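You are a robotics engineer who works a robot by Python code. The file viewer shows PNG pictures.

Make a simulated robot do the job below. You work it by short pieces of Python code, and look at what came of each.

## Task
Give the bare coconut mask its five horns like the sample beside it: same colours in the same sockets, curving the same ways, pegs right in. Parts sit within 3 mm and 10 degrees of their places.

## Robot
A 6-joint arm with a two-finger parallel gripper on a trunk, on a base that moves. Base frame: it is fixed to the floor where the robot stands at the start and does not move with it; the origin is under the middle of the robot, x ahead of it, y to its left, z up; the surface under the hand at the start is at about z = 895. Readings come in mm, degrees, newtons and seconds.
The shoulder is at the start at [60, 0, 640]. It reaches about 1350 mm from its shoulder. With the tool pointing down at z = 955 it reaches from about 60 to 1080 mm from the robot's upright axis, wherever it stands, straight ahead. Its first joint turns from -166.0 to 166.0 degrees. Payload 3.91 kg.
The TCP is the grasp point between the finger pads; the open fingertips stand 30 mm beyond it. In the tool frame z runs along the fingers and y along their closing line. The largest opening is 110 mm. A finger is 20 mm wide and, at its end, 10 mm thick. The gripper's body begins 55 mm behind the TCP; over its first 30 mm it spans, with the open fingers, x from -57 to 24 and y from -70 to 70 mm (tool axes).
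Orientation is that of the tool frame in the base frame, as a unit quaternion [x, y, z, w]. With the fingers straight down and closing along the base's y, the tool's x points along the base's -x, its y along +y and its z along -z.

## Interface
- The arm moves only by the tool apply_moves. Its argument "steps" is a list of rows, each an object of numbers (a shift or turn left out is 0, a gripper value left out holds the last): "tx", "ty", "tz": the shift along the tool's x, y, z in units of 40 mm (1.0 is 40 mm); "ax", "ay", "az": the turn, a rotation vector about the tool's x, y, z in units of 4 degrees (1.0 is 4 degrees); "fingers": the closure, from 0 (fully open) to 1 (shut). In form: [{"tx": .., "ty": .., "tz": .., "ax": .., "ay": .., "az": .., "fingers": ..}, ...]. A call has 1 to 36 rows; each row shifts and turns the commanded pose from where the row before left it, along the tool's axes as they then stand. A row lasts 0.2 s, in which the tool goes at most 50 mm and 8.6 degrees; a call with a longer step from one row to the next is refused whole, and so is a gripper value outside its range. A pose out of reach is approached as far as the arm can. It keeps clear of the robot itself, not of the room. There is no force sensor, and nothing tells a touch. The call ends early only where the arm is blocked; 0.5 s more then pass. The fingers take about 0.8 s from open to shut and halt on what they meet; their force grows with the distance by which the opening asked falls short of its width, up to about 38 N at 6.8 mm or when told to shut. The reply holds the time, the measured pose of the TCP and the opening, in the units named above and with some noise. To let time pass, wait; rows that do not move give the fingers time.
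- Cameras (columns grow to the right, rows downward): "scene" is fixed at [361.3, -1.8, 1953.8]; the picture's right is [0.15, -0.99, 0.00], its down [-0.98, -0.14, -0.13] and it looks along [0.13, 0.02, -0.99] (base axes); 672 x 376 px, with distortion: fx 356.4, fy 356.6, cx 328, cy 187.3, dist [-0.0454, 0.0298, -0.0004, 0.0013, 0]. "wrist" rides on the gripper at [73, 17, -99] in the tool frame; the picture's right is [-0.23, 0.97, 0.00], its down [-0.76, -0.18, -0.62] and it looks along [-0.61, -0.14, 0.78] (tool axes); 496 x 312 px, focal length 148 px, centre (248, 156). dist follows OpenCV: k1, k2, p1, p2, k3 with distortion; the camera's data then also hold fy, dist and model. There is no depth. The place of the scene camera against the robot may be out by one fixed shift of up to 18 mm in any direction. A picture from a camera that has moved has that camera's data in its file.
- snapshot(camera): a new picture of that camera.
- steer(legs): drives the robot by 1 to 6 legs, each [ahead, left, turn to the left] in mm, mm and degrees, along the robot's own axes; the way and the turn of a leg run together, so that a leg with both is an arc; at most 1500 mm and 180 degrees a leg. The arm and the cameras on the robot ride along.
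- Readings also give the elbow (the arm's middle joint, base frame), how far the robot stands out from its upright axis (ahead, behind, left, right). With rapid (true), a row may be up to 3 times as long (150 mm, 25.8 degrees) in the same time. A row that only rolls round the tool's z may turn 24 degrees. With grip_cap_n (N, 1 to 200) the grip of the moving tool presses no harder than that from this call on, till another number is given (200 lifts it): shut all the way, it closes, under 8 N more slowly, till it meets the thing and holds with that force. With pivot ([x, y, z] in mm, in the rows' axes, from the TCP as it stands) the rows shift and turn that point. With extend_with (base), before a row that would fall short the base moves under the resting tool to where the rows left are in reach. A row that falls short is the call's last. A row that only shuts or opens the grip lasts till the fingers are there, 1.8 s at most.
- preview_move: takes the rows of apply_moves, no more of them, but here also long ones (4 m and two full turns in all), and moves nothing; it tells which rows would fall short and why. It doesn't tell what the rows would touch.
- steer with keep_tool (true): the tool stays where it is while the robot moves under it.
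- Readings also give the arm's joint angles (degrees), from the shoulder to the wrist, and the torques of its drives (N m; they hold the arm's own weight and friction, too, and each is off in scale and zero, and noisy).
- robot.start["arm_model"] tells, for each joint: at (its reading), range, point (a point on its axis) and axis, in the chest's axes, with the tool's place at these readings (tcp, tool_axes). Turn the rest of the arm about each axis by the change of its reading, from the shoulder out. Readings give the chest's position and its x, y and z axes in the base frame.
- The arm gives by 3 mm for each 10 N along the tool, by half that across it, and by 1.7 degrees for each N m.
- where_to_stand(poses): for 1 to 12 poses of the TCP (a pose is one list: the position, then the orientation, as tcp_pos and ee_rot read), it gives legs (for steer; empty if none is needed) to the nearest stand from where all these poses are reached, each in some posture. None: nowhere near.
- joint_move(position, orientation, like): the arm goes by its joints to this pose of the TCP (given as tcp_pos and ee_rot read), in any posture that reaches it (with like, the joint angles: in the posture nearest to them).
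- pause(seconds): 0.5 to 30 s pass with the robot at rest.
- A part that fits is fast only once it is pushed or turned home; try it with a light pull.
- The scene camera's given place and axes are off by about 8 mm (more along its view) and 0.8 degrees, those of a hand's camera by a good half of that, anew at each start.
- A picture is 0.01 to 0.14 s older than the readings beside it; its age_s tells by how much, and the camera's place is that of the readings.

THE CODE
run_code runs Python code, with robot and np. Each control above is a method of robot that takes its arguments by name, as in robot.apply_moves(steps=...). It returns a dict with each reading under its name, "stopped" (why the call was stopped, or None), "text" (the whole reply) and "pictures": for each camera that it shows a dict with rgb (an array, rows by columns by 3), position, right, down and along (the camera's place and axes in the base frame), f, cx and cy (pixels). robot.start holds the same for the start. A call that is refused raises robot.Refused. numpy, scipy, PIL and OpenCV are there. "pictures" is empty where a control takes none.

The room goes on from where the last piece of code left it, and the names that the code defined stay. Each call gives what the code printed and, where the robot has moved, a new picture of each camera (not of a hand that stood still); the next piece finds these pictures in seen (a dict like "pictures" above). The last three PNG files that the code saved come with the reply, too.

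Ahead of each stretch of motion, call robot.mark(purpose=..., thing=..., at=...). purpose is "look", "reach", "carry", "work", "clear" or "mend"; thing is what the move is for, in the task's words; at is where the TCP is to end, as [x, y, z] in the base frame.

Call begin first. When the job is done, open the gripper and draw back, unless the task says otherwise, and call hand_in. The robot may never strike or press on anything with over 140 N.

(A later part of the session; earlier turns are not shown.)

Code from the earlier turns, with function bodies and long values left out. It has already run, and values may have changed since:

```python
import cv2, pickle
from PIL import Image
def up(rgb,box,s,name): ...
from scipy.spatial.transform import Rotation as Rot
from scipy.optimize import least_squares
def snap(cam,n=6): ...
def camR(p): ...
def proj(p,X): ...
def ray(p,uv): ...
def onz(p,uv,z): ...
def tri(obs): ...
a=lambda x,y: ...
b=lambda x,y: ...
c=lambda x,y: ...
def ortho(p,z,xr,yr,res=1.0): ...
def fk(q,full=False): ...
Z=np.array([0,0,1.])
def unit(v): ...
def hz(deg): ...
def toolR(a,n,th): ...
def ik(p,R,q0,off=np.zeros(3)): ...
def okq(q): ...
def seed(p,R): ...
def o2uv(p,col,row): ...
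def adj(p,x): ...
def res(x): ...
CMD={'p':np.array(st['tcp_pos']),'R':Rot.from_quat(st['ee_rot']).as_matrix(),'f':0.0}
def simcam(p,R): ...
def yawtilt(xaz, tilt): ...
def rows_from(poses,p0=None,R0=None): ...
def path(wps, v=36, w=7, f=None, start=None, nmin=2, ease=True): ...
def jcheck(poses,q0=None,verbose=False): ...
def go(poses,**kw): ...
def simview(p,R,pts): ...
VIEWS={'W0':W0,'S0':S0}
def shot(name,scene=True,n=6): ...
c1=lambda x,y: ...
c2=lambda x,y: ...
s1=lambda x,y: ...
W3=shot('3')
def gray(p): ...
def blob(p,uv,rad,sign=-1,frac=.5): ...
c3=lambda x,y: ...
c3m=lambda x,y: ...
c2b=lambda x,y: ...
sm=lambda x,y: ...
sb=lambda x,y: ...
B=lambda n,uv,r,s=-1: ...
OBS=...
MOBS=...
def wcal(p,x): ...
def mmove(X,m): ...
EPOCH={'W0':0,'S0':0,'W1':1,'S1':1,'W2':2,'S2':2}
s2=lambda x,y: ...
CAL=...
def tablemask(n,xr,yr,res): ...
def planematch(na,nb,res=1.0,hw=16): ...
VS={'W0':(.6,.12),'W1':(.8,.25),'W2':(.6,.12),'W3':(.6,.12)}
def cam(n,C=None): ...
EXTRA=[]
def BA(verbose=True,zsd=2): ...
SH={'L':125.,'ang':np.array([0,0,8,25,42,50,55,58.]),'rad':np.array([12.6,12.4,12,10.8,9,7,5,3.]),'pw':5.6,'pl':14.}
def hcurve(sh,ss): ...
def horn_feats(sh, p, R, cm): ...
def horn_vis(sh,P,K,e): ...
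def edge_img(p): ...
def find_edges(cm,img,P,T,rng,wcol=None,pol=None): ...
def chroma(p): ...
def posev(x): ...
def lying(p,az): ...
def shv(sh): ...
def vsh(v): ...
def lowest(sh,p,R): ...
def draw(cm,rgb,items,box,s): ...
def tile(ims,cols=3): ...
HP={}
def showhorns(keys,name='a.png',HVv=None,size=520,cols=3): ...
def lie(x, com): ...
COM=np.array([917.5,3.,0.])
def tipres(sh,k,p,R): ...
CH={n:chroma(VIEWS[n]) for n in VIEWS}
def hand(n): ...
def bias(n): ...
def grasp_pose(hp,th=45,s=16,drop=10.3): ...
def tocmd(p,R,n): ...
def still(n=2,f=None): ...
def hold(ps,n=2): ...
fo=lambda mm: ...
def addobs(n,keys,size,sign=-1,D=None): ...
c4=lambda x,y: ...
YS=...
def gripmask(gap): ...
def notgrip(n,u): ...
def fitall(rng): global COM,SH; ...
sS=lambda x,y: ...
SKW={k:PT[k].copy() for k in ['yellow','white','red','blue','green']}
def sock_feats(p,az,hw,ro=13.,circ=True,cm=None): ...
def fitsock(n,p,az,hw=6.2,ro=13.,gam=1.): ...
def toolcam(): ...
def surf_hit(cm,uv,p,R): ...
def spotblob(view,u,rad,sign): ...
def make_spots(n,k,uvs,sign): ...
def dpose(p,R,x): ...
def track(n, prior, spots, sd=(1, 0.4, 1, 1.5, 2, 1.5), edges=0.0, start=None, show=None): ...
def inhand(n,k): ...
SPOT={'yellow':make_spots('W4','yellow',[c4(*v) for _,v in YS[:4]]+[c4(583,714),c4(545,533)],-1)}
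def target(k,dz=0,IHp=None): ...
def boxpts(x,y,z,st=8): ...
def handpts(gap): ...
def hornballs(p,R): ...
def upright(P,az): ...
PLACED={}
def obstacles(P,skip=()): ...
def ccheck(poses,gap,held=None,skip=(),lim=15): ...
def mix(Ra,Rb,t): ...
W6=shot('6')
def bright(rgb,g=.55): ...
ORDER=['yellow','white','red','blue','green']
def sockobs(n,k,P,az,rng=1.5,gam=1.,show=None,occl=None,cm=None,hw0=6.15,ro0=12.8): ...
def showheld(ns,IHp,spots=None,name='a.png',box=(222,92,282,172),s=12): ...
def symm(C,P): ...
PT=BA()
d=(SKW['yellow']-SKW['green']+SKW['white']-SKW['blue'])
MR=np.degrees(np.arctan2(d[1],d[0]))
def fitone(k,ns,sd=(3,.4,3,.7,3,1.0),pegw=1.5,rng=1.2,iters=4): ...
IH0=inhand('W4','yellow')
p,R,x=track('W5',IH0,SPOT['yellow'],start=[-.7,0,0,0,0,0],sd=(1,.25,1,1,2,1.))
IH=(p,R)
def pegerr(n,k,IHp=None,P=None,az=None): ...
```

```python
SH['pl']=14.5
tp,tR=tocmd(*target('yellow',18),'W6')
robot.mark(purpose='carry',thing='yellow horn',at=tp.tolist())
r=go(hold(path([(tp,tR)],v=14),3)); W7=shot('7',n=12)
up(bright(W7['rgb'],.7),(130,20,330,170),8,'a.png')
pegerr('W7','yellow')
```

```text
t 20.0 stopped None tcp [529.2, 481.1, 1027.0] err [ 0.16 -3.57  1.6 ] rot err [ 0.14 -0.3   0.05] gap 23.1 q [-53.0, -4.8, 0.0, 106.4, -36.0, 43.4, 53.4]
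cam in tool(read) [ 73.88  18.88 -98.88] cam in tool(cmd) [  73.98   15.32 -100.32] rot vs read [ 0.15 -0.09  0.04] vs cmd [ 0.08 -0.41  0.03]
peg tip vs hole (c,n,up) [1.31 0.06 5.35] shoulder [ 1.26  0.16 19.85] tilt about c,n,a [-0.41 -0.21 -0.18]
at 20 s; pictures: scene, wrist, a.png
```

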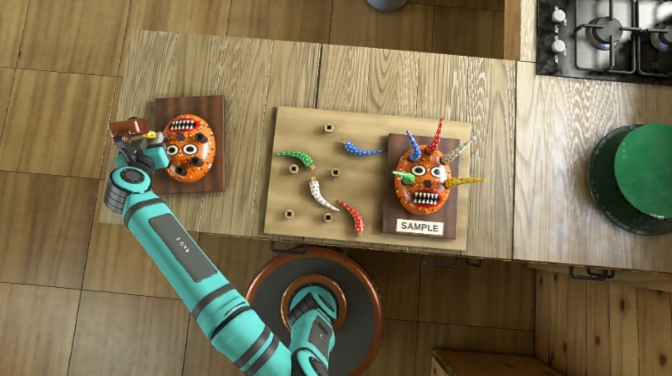

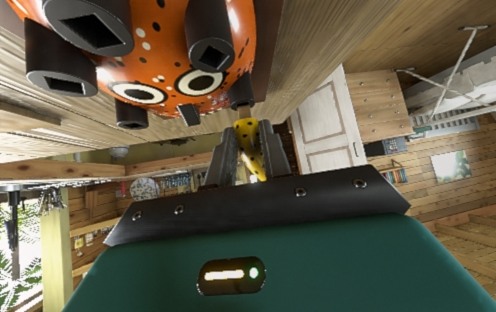

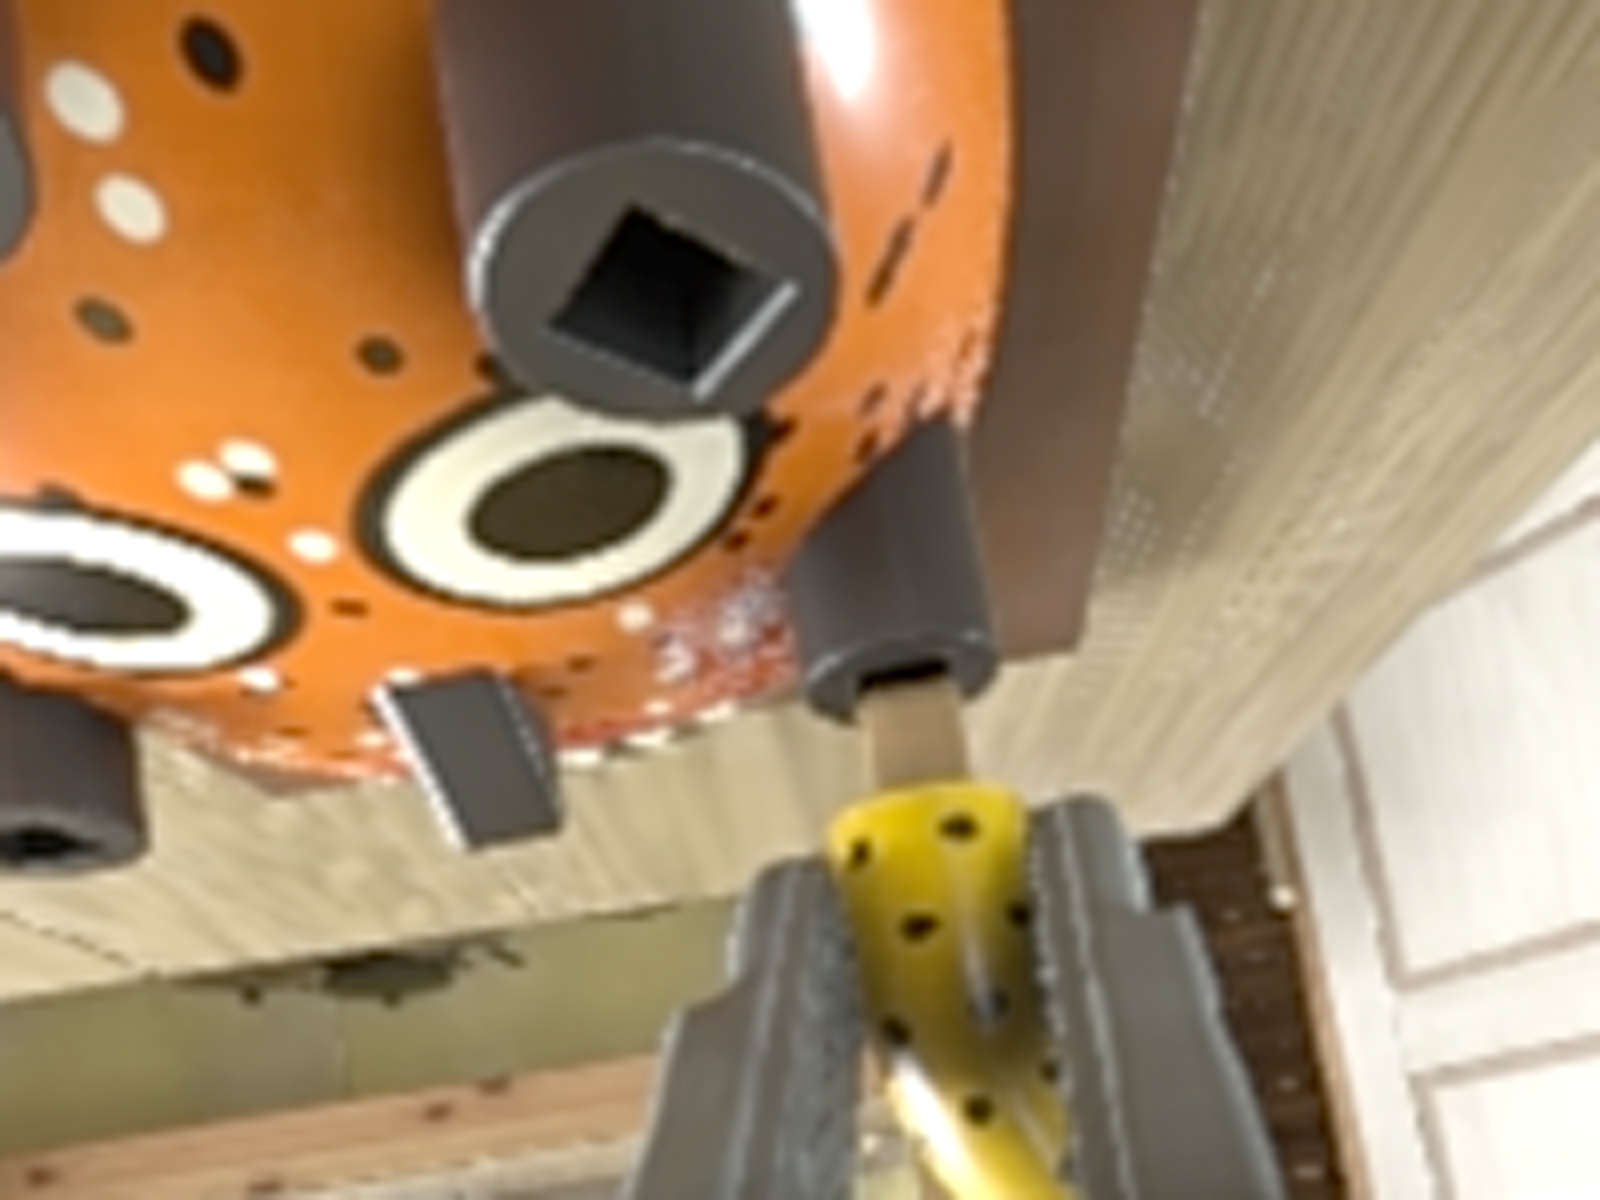

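```python
def heldmask(IHp):
    tc=toolcam(); m=np.zeros((312*4,496*4),np.uint8); w,l=SH['pw']+.8,SH['pl']+.8; th=np.linspace(0,2*np.pi,24)
    for P in (np.array([[x,y,z] for x in(-w,w) for y in(-w,w) for z in(0,-l)]),np.array([[13.5*np.cos(t),13.5*np.sin(t),z] for t in th for z in(-.5,25)])):
        cv2.fillConvexPoly(m,cv2.convexHull((proj(tc,P@IHp[1].T+IHp[0])*4).astype(np.int32)),1)
    m=cv2.dilate(m,np.ones((5,5)))
    def f(u): i=np.clip((u*4).astype(int),0,[496*4-1,312*4-1]); return m[i[:,1],i[:,0]]==0
    return f
SPS={'sp5':(-1,1.5),'sp7':(-1,1.3),'sp8':(1,1.6),'sp9':(-1,1.2),'sp10':(1,1.6),'sp11':(1,1.6),'sp2':(1,1.6),'sp1':(1,2),'sp6':(-1,1.5),'sp3':(1,2),'sp4':(1,2)}
def hidden(cm,P,skip=None):
    # is the sight line to P cut by a socket, the nose or a placed horn?
    out=np.zeros(len(P),bool); e=cm['position']
    for t in np.linspace(.02,.95,70):
        Q=P+(e-P)*t
        for k in SKW:
            if k!=skip: out|=(np.hypot(*(Q-SKW[k])[:,:2].T)<13.6)&(Q[:,2]<SKW[k][2]+1)
        out|=(np.hypot(*(Q-(SKW['green']+SKW['yellow'])/2)[:,:2].T)<12)&(Q[:,2]<992)
        for k,(p,R) in PLACED.items():
            C,r=hornballs(p,R); out|=(np.linalg.norm(Q[:,None]-C[None],axis=2)-r).min(1)<1
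    return out
def locate(n,held=None,name=None,hw=6.15,ro=12.55,sp=1.5,sr=.2,spots=True,box=None):
    V=VIEWS[n]; img=(255*(V['rgb']/255.)**.8).astype(np.float32); x=CAL['v'].get(n,np.zeros(6)).copy(); free=heldmask(held) if held is not None else (lambda u:np.ones(len(u),bool))
    c_=lambda z:wcal(V,CAL['w']+z); Ps=[];Ts=[];Ks=[]
    for i,k in enumerate(ORDER):
        if k in PLACED: continue
        P,T,K=sock_feats(SKW[k],MR+45*i,hw,ro); ok=~hidden(c_(x),P,k); Ps.append(P[ok]);Ts.append(T[ok]);Ks+=[k]*ok.sum()
    P=np.concatenate(Ps);T=np.concatenate(Ts);Ks=np.array(Ks); SPk=[k for k in SPS if not hidden(c_(x),PT[k][None])[0]] if spots else []
    for it,rng in enumerate((4,3,2,1.3,1.3)):
        cm=c_(x); q,nn,s=find_edges(cm,img,P,T,rng); u=proj(cm,P); v=(s>4)&notgrip(n,u)&free(u)
        dep=((P-cm['position'])@camR(cm))[:,2]; sg=np.hypot(.3,.15*148/dep); SO=[]
        if it>=2:
            for k in SPk:
                u0=proj(cm,PT[k])[0]; d=((PT[k]-cm['position'])@camR(cm))[2]; rad=SPS[k][1]*148/d*2.2+1
                if d<20 or not(rad+3<u0[0]<493-rad and rad+3<u0[1]<309-rad) or not notgrip(n,u0[None])[0] or not free(u0[None])[0]: continue
                u1=blob(V,u0,rad,SPS[k][0])
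                if np.linalg.norm(u1-u0)<1.5: SO.append((k,u1,np.hypot(.15,.15*148/d)))
        def res(z):
            cm=c_(z); e=np.r_[(((proj(cm,P)-q)*nn).sum(1)/sg)[v]*.6,np.array([(proj(cm,PT[k])[0]-u1)/s_ for k,u1,s_ in SO]).ravel()]
            return np.r_[np.sign(e)*np.sqrt(np.log1p(e*e)),z[:3]/sp,z[3:]/sr]
        r=least_squares(res,x); x=r.x
    CAL['v'][n]=x; cm=c_(x); e=((proj(cm,P)-q)*nn).sum(1)
    print(n,'v',x,'sd',np.sqrt(np.diag(np.linalg.inv(r.jac.T@r.jac))),{k:(int((v&(Ks==k)).sum()),round(float(np.median(np.abs(e[v&(Ks==k)]))),2)) for k in set(Ks[v])},{k:(proj(cm,PT[k])[0]-u1).round(2).tolist() for k,u1,_ in SO})
    if name:
        it=[(proj(cm,P[v]),(255,0,255)),([u1 for _,u1,_ in SO],(0,255,0))]
        if held is not None:
            tc=toolcam(); Ph,Th,K,Pl,e=horn_feats(SH,*held,tc); it.append((proj(tc,Ph[horn_vis(SH,Pl,K,e)&(K!='sil')]),(0,255,255)))
        box=box or (15,0,300,150)
        Image.fromarray(draw(cm,bright(V['rgb'],.7),it,box,1560/(box[2]-box[0]))).save(name)
    return SO
SO=locate('W7',IH,'a.png'); pegerr('W7','yellow')
locate('W7',IH,'b.png',box=(215,80,275,135));
```

```text
W7 v [-1.83 -0.77 -0.77  0.11 -0.02  0.05] sd [0.19 0.18 0.14 0.07 0.08 0.06] {np.str_('blue'): (49, 0.26), np.str_('yellow'): (32, 0.44), np.str_('white'): (51, 0.43), np.str_('green'): (46, 0.18), np.str_('red'): (43, 0.37)} {'sp5': [-0.02, -0.04], 'sp7': [0.06, 0.01], 'sp8': [-0.09, 0.03], 'sp9': [0.06, 0.2], 'sp10': [0.05, 0.12], 'sp11': [0.01, 0.08]}
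peg tip vs hole (c,n,up) [-0.31  1.07  4.1 ] shoulder [-0.37  1.15 18.6 ] tilt about c,n,a [-0.31 -0.26 -0.18]
W7 v [-1.93 -0.78 -0.84  0.09  0.02  0.06] sd [0.19 0.18 0.14 0.07 0.07 0.07] {np.str_('blue'): (49, 0.25), np.str_('yellow'): (32, 0.44), np.str_('white'): (51, 0.38), np.str_('green'): (46, 0.17), np.str_('red'): (43, 0.34)} {'sp5': [0.03, -0.03], 'sp7': [0.11, 0.03], 'sp8': [-0.07, 0.03], 'sp9': [0.06, 0.2], 'sp10': [0.04, 0.12], 'sp11': [0.0, 0.07]}
at 20 s; pictures: a.png, b.png
```

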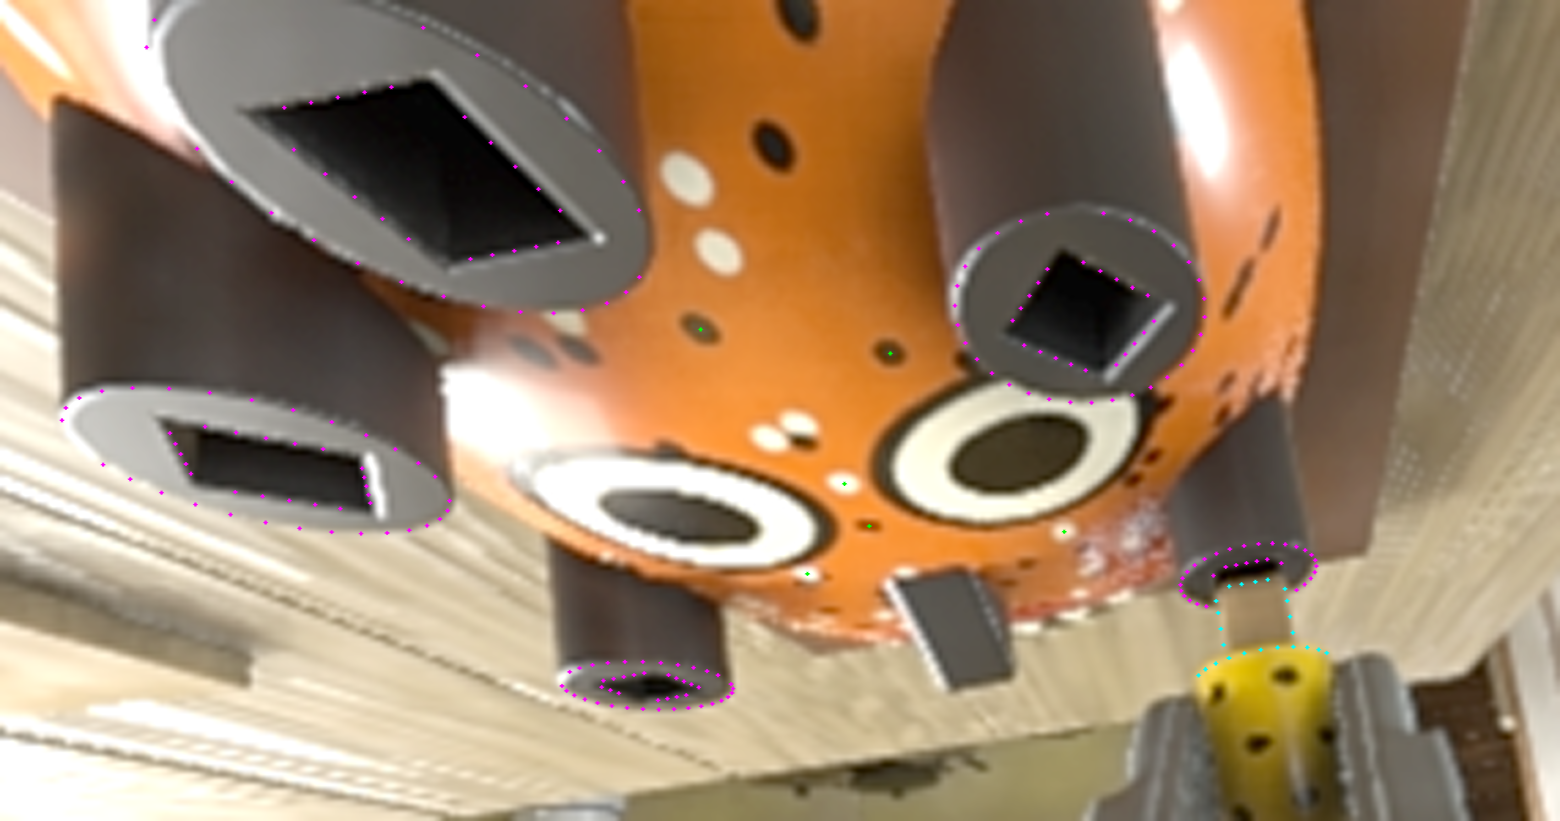

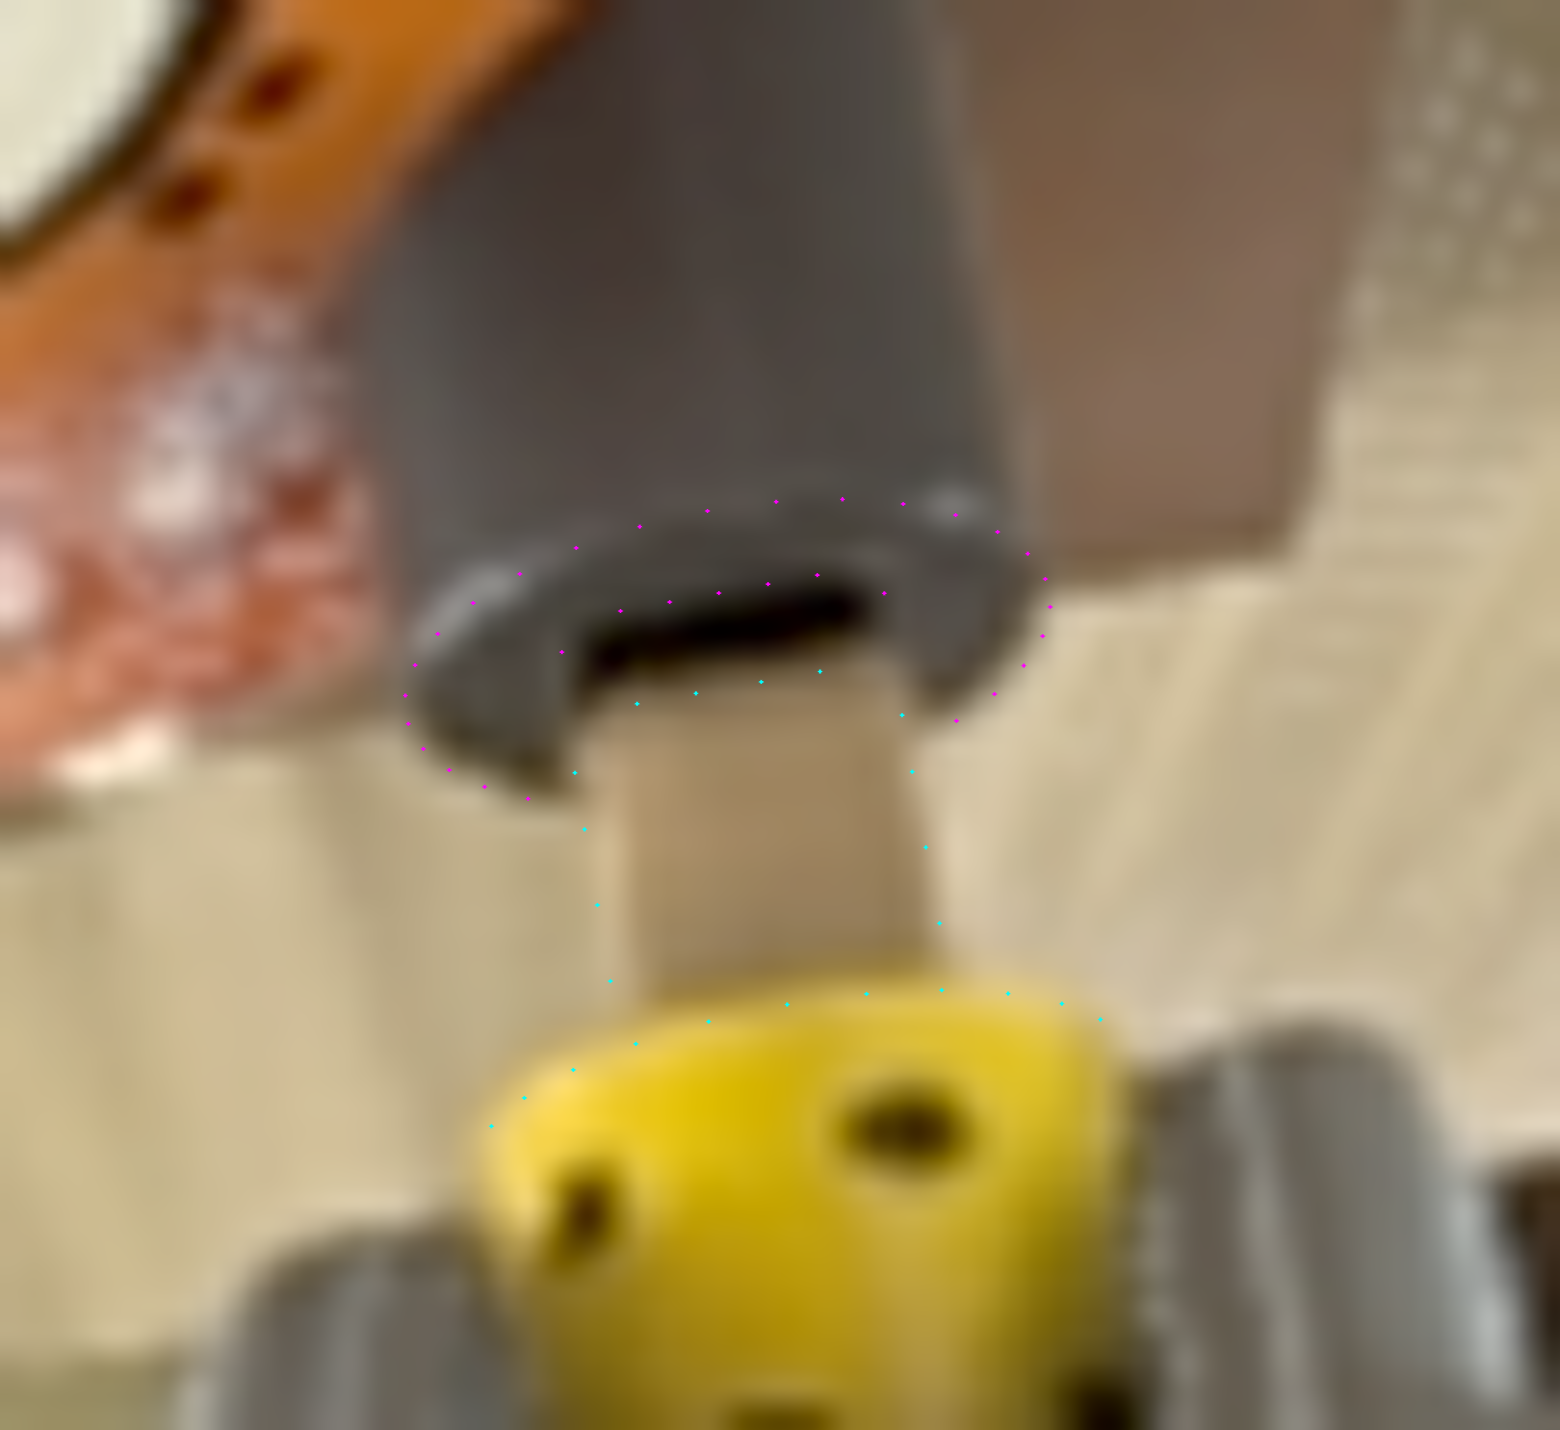

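```python
def addview(n,SO,held=None,keys=None):
    free=heldmask(held) if held is not None else None
    for i,k in enumerate(ORDER):
        if k in PLACED or (keys and k not in keys): continue
        u0=proj(cam(n),SKW[k])[0]
        if not(5<u0[0]<490 and 3<u0[1]<300) or not notgrip(n,u0[None])[0] or hidden(cam(n),SKW[k][None],k)[0]: continue
        u=sockobs(n,k,SKW[k],MR+45*i,rng=1.5,gam=.8,hw0=6.15,ro0=12.5,occl=free); MOBS[k]=[o for o in MOBS[k] if o[0]!=n]+[(n,u)]
    for k,u,_ in SO: MOBS[k]=[o for o in MOBS[k] if o[0]!=n]+[(n,u)]
addview('W7',SO,IH)
for n in ('W0','W2','W3','W4','W6','W7'): VS[n]=(.8,.1)
VS['W1']=(1,.25)
class VSD(dict):
    def get(self,k,d=None): return dict.get(self,k,(.8,.1))
VS=VSD(VS)
PT=BA(False)
def updmask():
    global MR
    for k in ORDER: SKW[k]=PT[k].copy()
    d=(SKW['yellow']-SKW['green']+SKW['white']-SKW['blue']); MR=np.degrees(np.arctan2(d[1],d[0])); print(MR,SKW)
updmask()
for rng in (1.2,1.2): r=fitall(rng); print(COM)
SH['pl']=14.2; HP['yellow']=fitone('yellow',['W3','W4','S1']); SH['pl']=15.
SPOT['yellow']=make_spots('W4','yellow',[c4(*v) for _,v in YS[:4]]+[c4(583,714),c4(545,533)],-1)
IH0=inhand('W4','yellow'); p,R,x=track('W5',IH0,SPOT['yellow'],start=[-.7,0,0,0,0,0],sd=(1,.25,1,1,2,1.)); IH=(p,R); print(p,R.T)
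pegerr('W6','yellow');pegerr('W7','yellow')
print(VIEWS['W7']['cmd'][0]-VIEWS['W6']['cmd'][0],hand('W7')[0]-hand('W6')[0])
```

```text
W7 yellow shift [0.57 0.16] size [ 6.04 12.08] 32
W7 white shift [-0.34 -0.08] size [ 5.92 12.66] 52
W7 red shift [0.04 0.01] size [ 6.32 12.62] 44
W7 blue shift [-0.06 -0.  ] size [ 6.4  12.56] 51
W7 green shift [ 0.02 -0.18] size [ 6.04 12.54] 45
{'w': array([-0.13,  0.82, -0.36, -0.36,  0.18,  0.15]), 's': array([  2.71,  -0.56, -20.72,  -0.53,   0.19,   0.12]), 'm': array([[-28.52, -93.47,  -1.17],
       [-28.55, -93.5 ,  -1.27],
       [ -3.59, -11.38,  -0.35]]), 'zt': np.float64(895.28080723571), 'v': {'W0': array([ 0.14, -0.61, -0.21, -0.04, -0.02, -0.07]), 'W1': array([-0.21,  0.04, -0.96,  0.01, -0.09,  0.07]), 'W2': array([-0.57,  1.74,  0.15,  0.07,  0.01, -0.05]), 'W3': array([ 0.76, -0.76,  0.9 , -0.05,  0.05,  0.05]), 'W4': array([ 0.14, -0.18, -0.28, -0.05,  0.01,  0.05]), 'W6': array([ 0.67,  0.42,  0.33, -0.03,  0.01,  0.01]), 'W7': array([-1.03, -0.55, -0.31,  0.06, -0.03,  0.02])}} 180.89006832630412 
sd [0.62 0.6  0.96 0.06 0.06 0.09 2.53 2.03 2.94 0.12 0.13 0.1  0.92]
101.23893778122105 {'yellow': array([546.59, 488.34, 977.56]), 'white': array([485.13, 462.78, 976.73]), 'red': array([470.14, 416.01, 976.43]), 'blue': array([501.9 , 378.56, 976.75]), 'green': array([568.42, 378.38, 977.58])}
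[919.22   1.89  -6.1 ]
[919.17   1.85  -6.07]
yellow change [ 0.1   0.16 -0.05  0.07 -0.12 -1.01] sd [0.07 0.31 0.13 0.46 0.11 0.76] 85.2372896064405 267
W5 change [-0.67  0.12 -0.2  -0.01 -0.33 -0.34] sd [0.22 0.23 0.22 0.87 0.26 0.92] spot res [-0.06  0.04  0.04 -0.06 -0.08  0.01 -0.04 -0.04  0.11 -0.02  0.2   0.14]
[ 8.69  0.25 33.8 ] [[-0.09  0.99  0.09]
 [ 0.68  0.13 -0.72]
 [-0.73  0.   -0.69]]
peg tip vs hole (c,n,up) [-2.07  1.64 37.15] shoulder [-2.16  1.54 52.15] tilt about c,n,a [ 0.37 -0.34 -0.47]
peg tip vs hole (c,n,up) [-0.33  1.6   3.45] shoulder [-0.39  1.48 18.45] tilt about c,n,a [ 0.46 -0.24  0.01]
[  0.96   2.28 -34.09] [ -0.19   1.66 -33.67]
at 20 s; pictures: none, as the robot has not moved
```

```python
WS=[(714,197),(767,179),(806,226),(754,246),(864,205),(858,262),(918,229),(975,195)]
GS=[(436,103),(481,119),(402,147),(451,171),(384,196),(359,149),(337,203),(296,240),(323,261),(282,301),(429,207)]
def normal_at(X):
    C,T,r,_=hcurve(SH,np.linspace(0,1,300)); i=np.linalg.norm(X-C,axis=1).argmin(); return unit(X-C[i]),np.linalg.norm(X-C[i])-r[i],i/299*SH['L']
ims={n:[] for n in ('W0','W3','W4')}
for k,L_,sign in (('white',WS,-1),('green',GS,1)):
    p,R=posev(HP[k])
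    for i,uv in enumerate(L_):
        u=blob(W3,c3(*uv),3,sign); X=surf_hit(cam('W3'),u,p,R); nr=R@normal_at(X)[0]; Xw=R@X+p; o=[('W3',u)]
        for n in ('W4','W0'):
            cm=cam(n); u0=proj(cm,Xw)[0]
            if unit(cm['position']-Xw)@nr>.5 and u0[1]>5:
                u1=blob(VIEWS[n],u0,3.3 if n=='W4' else 2.2,sign)
                if np.linalg.norm(u1-u0)<1.2: o.append((n,u1))
        if len(o)>1: OBS[k[0]+'s%d'%i]=o
PT=BA(False); updmask()
for rng in (1.2,1.2): r=fitall(rng); print(COM,SH['rad'])
for k in ('white','green'):
    p,R=posev(HP[k])
    for kk in OBS:
        if kk[:2]==k[0]+'s':
            X=R.T@(PT[kk]-p); nr,d,s_=normal_at(X); print(kk,[n for n,_ in OBS[kk]],X,'off surface',round(d,2),'nz',(R@nr)[2].round(2),[ (proj(cam(n),PT[kk])[0]-u).round(1).tolist() for n,u in OBS[kk]])
hp_,hR_=hand('W7'); cs=cam('S7'); P,T,K,Pl,e=horn_feats(SH,hp_+hR_@IH[0],hR_@IH[1],cs)
Image.fromarray(draw(cs,VIEWS['S7']['rgb'],[(proj(cs,P[K=='sil']),(255,0,255)),(proj(cs,np.array(list(SKW.values()))),(0,255,0))],(105,110,205,175),15)).save('a.png')
```

```text
{'w': array([-0.16,  0.67, -0.4 , -0.37,  0.22,  0.14]), 's': array([  2.71,  -1.03, -20.44,  -0.52,   0.18,   0.14]), 'm': array([[-28.41, -93.59,  -1.16],
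       [-28.48, -93.62,  -1.28],
       [ -3.52, -11.42,  -0.36]]), 'zt': np.float64(894.9854433424056), 'v': {'W0': array([ 0.05, -0.8 ,  0.06, -0.09, -0.02, -0.03]), 'W1': array([-0.28,  0.09, -0.84,  0.  , -0.11,  0.07]), 'W2': array([-0.65,  1.86,  0.22,  0.07, -0.  , -0.04]), 'W3': array([ 0.86, -0.78,  0.71, -0.04,  0.05,  0.03]), 'W4': array([ 0.15, -0.21, -0.45, -0.02,  0.04,  0.01]), 'W6': array([ 0.73,  0.45,  0.3 , -0.03,  0.01,  0.02]), 'W7': array([-0.98, -0.52, -0.34,  0.06, -0.03,  0.02])}} 187.82465637115246 
sd [0.62 0.6  0.96 0.06 0.06 0.09 2.52 2.03 2.93 0.12 0.13 0.1  0.91]
101.26598600325998 {'yellow': array([546.59, 488.47, 977.44]), 'white': array([485.09, 462.84, 976.62]), 'red': array([470.11, 416.06, 976.32]), 'blue': array([501.89, 378.62, 976.64]), 'green': array([568.47, 378.45, 977.47])}
[919.44   2.    -6.17] [12.15 12.35 12.   10.53  8.54  6.76  4.71  2.96]
[919.42   1.97  -6.21] [12.12 12.36 12.   10.53  8.54  6.76  4.71  2.97]
ws0 ['W3', 'W4', 'W0'] [-8.68  9.    5.45] off surface 0.19 nz 0.79 [[0.0, 0.0], [0.1, -0.1], [0.4, -0.0]]
ws1 ['W3', 'W4', 'W0'] [-3.96 12.08 15.83] off surface 0.38 nz 0.98 [[0.0, 0.1], [-0.0, -0.0], [-0.0, 0.0]]
ws2 ['W3', 'W4'] [-7.74  8.5  26.71] off surface -0.06 nz 0.79 [[-0.0, -0.0], [0.0, 0.0]]
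ws3 ['W3', 'W4', 'W0'] [-12.18   3.63  15.95] off surface 0.34 nz 0.39 [[0.1, 0.0], [-0.0, -0.0], [0.1, -0.0]]
ws4 ['W3', 'W4'] [-0.16  9.66 36.95] off surface -0.34 nz 0.98 [[0.0, 0.0], [-0.0, -0.0]]
ws5 ['W3', 'W4'] [-7.21  3.17 39.33] off surface 0.28 nz 0.38 [[0.0, 0.0], [-0.0, -0.0]]
ws6 ['W3', 'W4'] [ 1.72  6.57 49.53] off surface 0.02 nz 0.77 [[-0.0, -0.0], [0.0, 0.0]]
ws7 ['W3', 'W4'] [12.84  6.93 58.23] off surface -0.44 nz 0.97 [[0.0, 0.0], [-0.0, -0.0]]
gs0 ['W3', 'W0'] [-3.93 10.79 15.95] off surface -0.83 nz 0.97 [[0.1, -0.1], [0.4, -0.1]]
gs1 ['W3', 'W4', 'W0'] [ 3.15 11.96  5.41] off surface 0.07 nz 0.93 [[0.0, 0.0], [-0.0, -0.0], [0.0, 0.0]]
gs2 ['W3', 'W4', 'W0'] [ 3.31 11.64 25.65] off surface 0.23 nz 0.93 [[0.1, -0.1], [-0.1, 0.1], [-0.0, -0.0]]
gs3 ['W3', 'W4', 'W0'] [ 8.79  8.18 15.72] off surface -0.24 nz 0.59 [[0.1, -0.2], [0.0, 0.0], [0.2, -0.1]]
gs4 ['W3', 'W4', 'W0'] [ 9.26  6.84 33.97] off surface -0.44 nz 0.62 [[0.0, 0.0], [-0.0, -0.0], [0.0, 0.0]]
gs5 ['W3', 'W0'] [ 0.3  10.7  36.87] off surface 0.56 nz 0.99 [[0.0, -0.0], [0.0, -0.0]]
gs6 ['W3', 'W4', 'W0'] [ 9.17  9.05 45.44] off surface 0.24 nz 0.95 [[-0.0, -0.0], [0.0, 0.0], [0.0, -0.0]]
gs7 ['W3', 'W0'] [13.11  8.04 58.03] off surface 0.55 nz 0.98 [[-0.0, 0.0], [-0.0, 0.0]]
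gs8 ['W3', 'W4', 'W0'] [18.77  5.79 53.22] off surface 0.31 nz 0.67 [[-0.1, 0.1], [-0.0, 0.0], [-0.1, 0.0]]
gs9 ['W3', 'W4', 'W0'] [25.17  6.46 65.75] off surface 0.32 nz 0.94 [[-0.0, 0.0], [-0.0, 0.0], [-0.1, 0.0]]
gs10 ['W3', 'W4'] [13.88  7.11 23.73] off surface 3.55 nz 0.36 [[-0.0, 0.0], [0.0, -0.0]]
at 20 s; pictures: a.png
```

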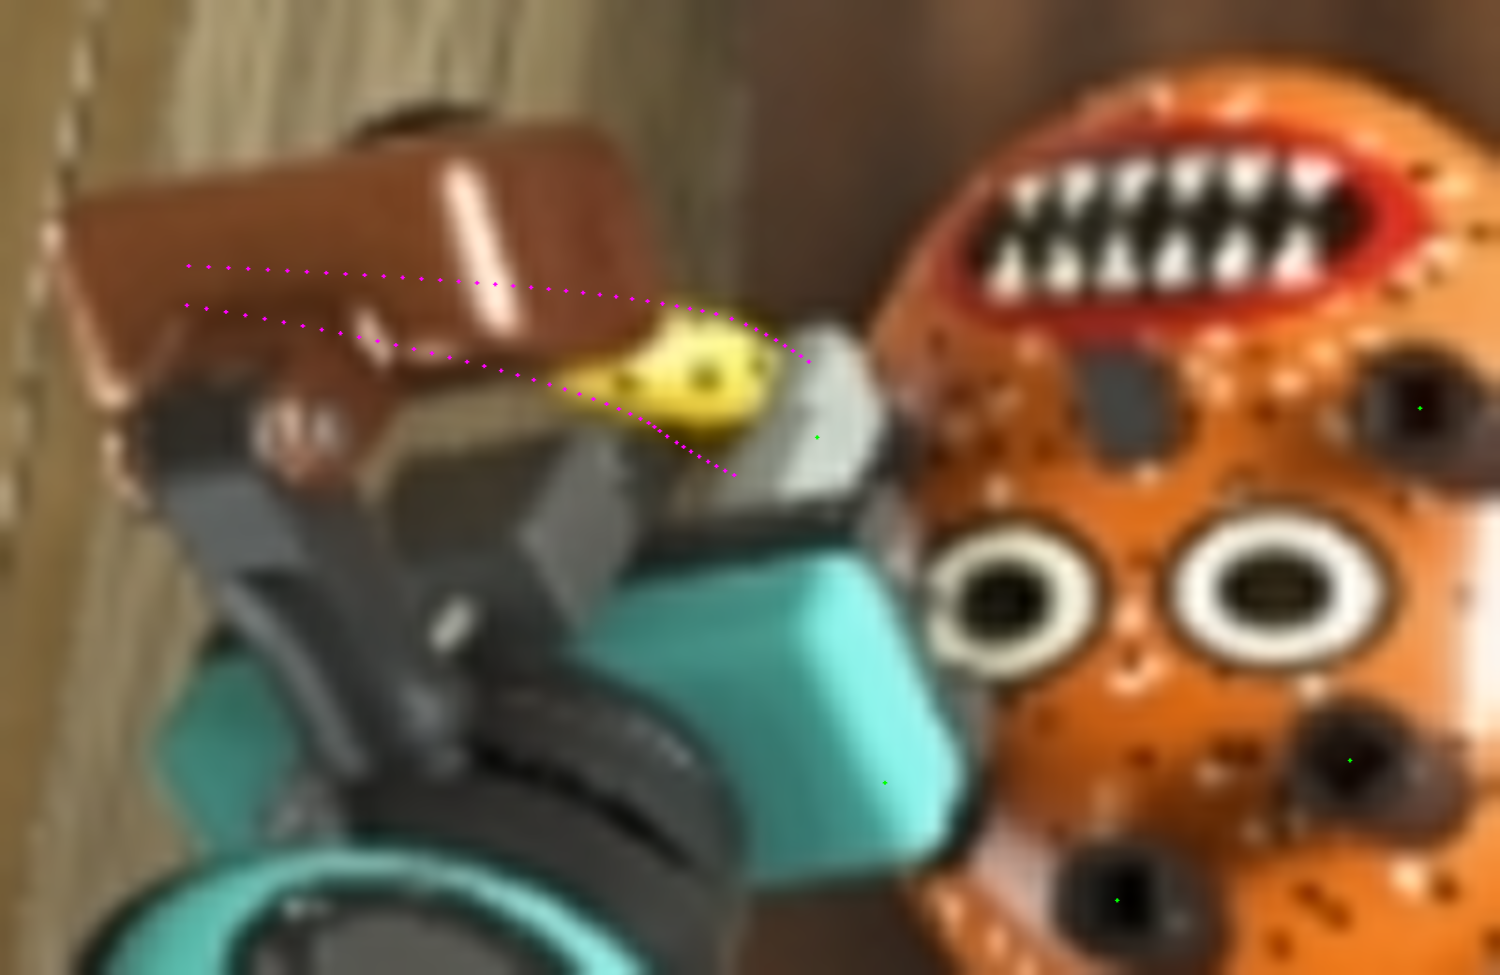

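```python
SH['rad'][0]=12.4; SH['pl']=14.2; HP['yellow']=fitone('yellow',['W3','W4','S1']); SH['pl']=15.
SPOT['yellow']=make_spots('W4','yellow',[c4(*v) for _,v in YS[:4]]+[c4(583,714),c4(545,533)],-1); print(SPOT['yellow'][0])
IH0=inhand('W4','yellow'); p,R,x=track('W5',IH0,SPOT['yellow'],start=[-.7,0,0,0,0,0],sd=(1,.25,1,1,2,1.)); IH=(p,R); print(p,R.T)
pegerr('W7','yellow')
tp,tR=tocmd(*target('yellow',15+.8),'W7'); print(tp-CMD['p'])
robot.mark(purpose='carry',thing='yellow horn',at=tp.tolist())
r=go(hold(path([(tp,tR)],v=14,nmin=1,ease=False),3)); W8=shot('8',n=10,scene=False)
SO=locate('W8',IH,'a.png',box=(215,80,275,135)); pegerr('W8','yellow')
```

```text
yellow change [ 0.04  0.22  0.17  0.02  0.03 -0.98] sd [0.07 0.31 0.13 0.45 0.11 0.76] 84.3729203722962 267
[[ 3.31 11.93  5.14]
 [-3.16 11.91 15.37]
 [ 3.25 11.46 25.46]
 [-0.15 10.14 36.7 ]
 [-7.66  8.81 26.28]
 [-8.26  9.24  5.2 ]]
W5 change [-0.67  0.12 -0.2  -0.   -0.33 -0.33] sd [0.22 0.23 0.22 0.87 0.26 0.92] spot res [-0.06  0.04  0.04 -0.06 -0.08  0.01 -0.04 -0.04  0.12 -0.02  0.2   0.14]
[ 8.86  0.32 33.78] [[-0.09  0.99  0.1 ]
 [ 0.68  0.13 -0.72]
 [-0.73  0.   -0.69]]
peg tip vs hole (c,n,up) [-0.36  1.81  3.48] shoulder [-0.42  1.67 18.48] tilt about c,n,a [ 0.53 -0.22 -0.14]
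[ 1.27  0.75 -2.84]
t 20.9 stopped None tcp [528.8, 482.6, 1023.0] err [-1.51 -2.82  0.44] rot err [-0.11 -0.16 -0.27] gap 23.1 q [-53.2, -4.6, 0.0, 106.7, -37.0, 43.3, 54.0]
cam in tool(read) [ 73.25  17.69 -98.9 ] cam in tool(cmd) [  74.73   16.13 -100.65] rot vs read [ 0.06  0.   -0.11] vs cmd [ 0.36 -0.11 -0.04]
W8 v [-0.91 -0.13  0.21  0.01 -0.03  0.1 ] sd [0.18 0.16 0.13 0.07 0.07 0.07] {np.str_('blue'): (49, 0.21), np.str_('yellow'): (24, 0.56), np.str_('white'): (50, 0.42), np.str_('green'): (47, 0.25), np.str_('red'): (50, 0.4)} {'sp5': [-0.03, -0.04], 'sp7': [0.11, 0.02], 'sp8': [-0.03, 0.0], 'sp9': [0.07, 0.03], 'sp10': [0.08, -0.05], 'sp11': [-0.07, 0.12]}
peg tip vs hole (c,n,up) [0.06 0.5  0.28] shoulder [ 0.11  0.44 15.28] tilt about c,n,a [ 0.22  0.21 -0.17]
at 21 s; pictures: scene, wrist, a.png
```

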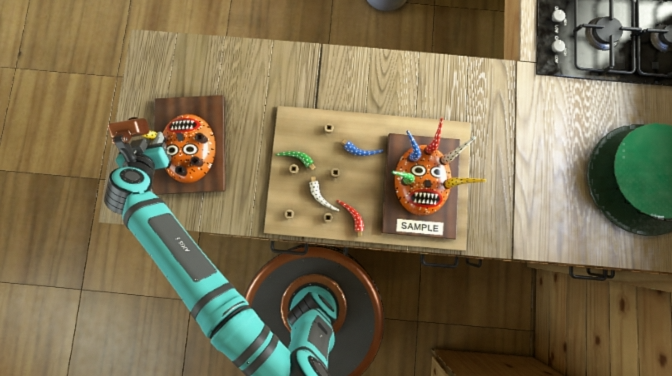

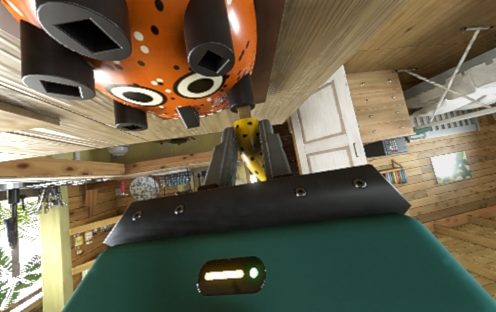

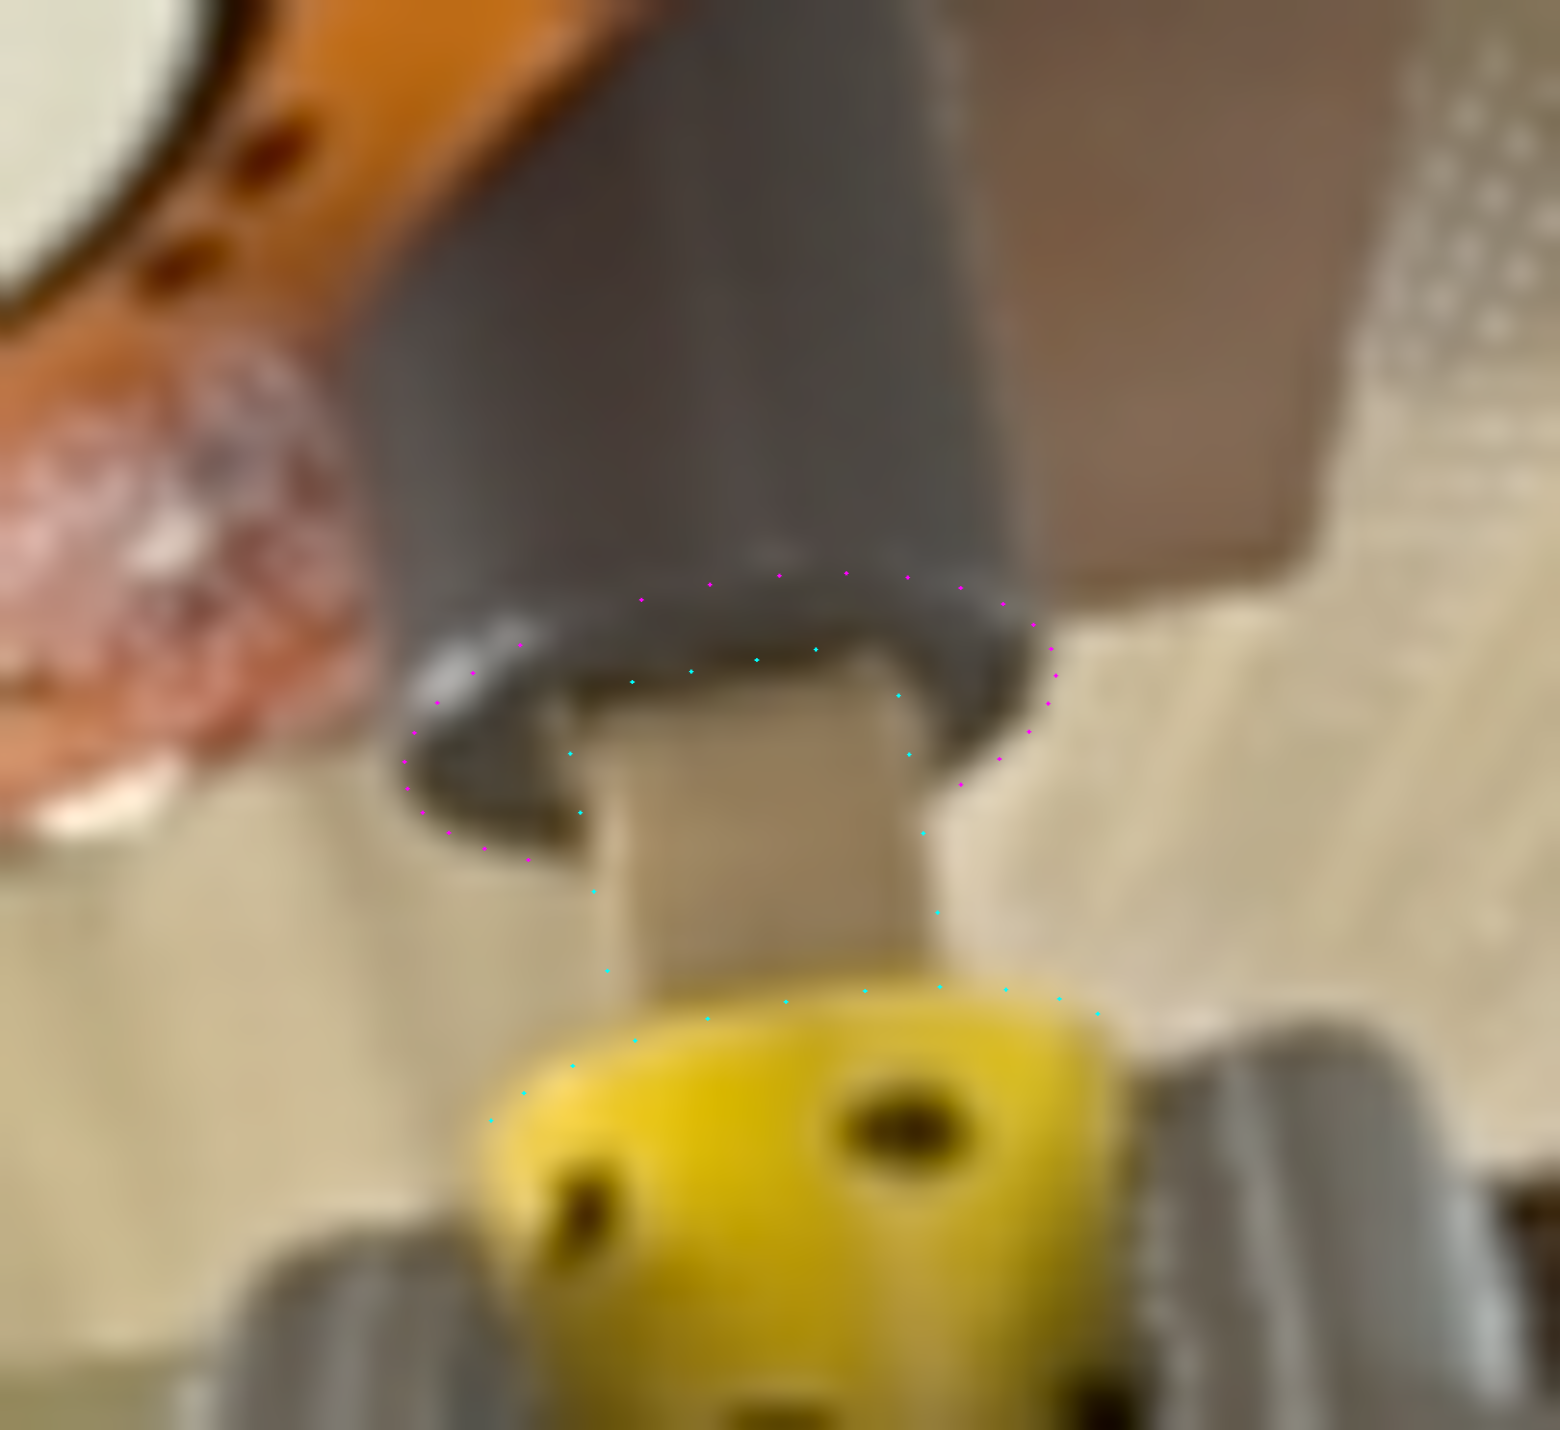

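```python
def sockaxes(k): return upright(SKW[k],MR+45*ORDER.index(k))[1]
def shift(k,d,v=5,n=3,**kw):
    tp=CMD['p']+sockaxes(k)@np.array(d,float); return go(hold(path([(tp,CMD['R'])],v=v,nmin=1,ease=False),n),**kw)
robot.mark(purpose='work',thing='yellow horn',at=(CMD['p']-Z*5).tolist())
r=shift('yellow',[-.15,-.3,-5],v=2.6); W9=shot('9',n=8,scene=False)
SO=locate('W9',IH,'a.png',box=(215,80,275,135)); pegerr('W9','yellow')
track('W9',IH,(SPOT['yellow'][0][[0,1,3]],-1)); track('W8',IH,(SPOT['yellow'][0][[0,1,3]],-1)); print(W8['read']['joint torques'],r['joint torques'])
```

```text
t 22.0 stopped None tcp [530.1, 484.1, 1018.4] err [-0.54 -1.23  0.84] rot err [-0.15 -0.17 -0.17] gap 23.1 q [-53.0, -4.5, 0.0, 107.0, -37.2, 42.9, 54.2]
cam in tool(read) [  73.31   15.73 -100.25] cam in tool(cmd) [  73.53   15.15 -101.28] rot vs read [ 0.19 -0.05  0.01] vs cmd [ 0.45 -0.16 -0.02]
W9 v [-0.48 -0.43  0.69  0.06  0.03  0.2 ] sd [0.18 0.15 0.13 0.07 0.07 0.06] {np.str_('blue'): (49, 0.21), np.str_('yellow'): (19, 0.34), np.str_('white'): (51, 0.33), np.str_('green'): (44, 0.17), np.str_('red'): (50, 0.37)} {'sp5': [0.02, -0.04], 'sp7': [0.04, -0.18], 'sp8': [-0.0, -0.02], 'sp9': [0.05, 0.14], 'sp10': [0.01, -0.02], 'sp11': [-0.07, 0.16]}
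peg tip vs hole (c,n,up) [-0.54 -0.78 -3.66] shoulder [-0.5  -0.84 11.34] tilt about c,n,a [ 0.21  0.14 -0.19]
W9 change [-0.04 -0.01  0.02  0.05  0.9   0.17] sd [0.32 0.39 0.36 1.34 0.29 1.39] spot res [-0.04  0.    0.08 -0.02 -0.02  0.73]
W8 change [-0.03 -0.02  0.01  0.08  0.87  0.16] sd [0.32 0.39 0.36 1.33 0.29 1.39] spot res [-0.03  0.    0.06 -0.03 -0.02  0.65]
[-3.45, -22.06, 1.84, -22.03, -0.42, -0.56, 0.1] [-4.03, -21.22, 1.74, -21.93, -0.51, -0.62, 0.08]
at 22 s; pictures: scene, wrist, a.png
```

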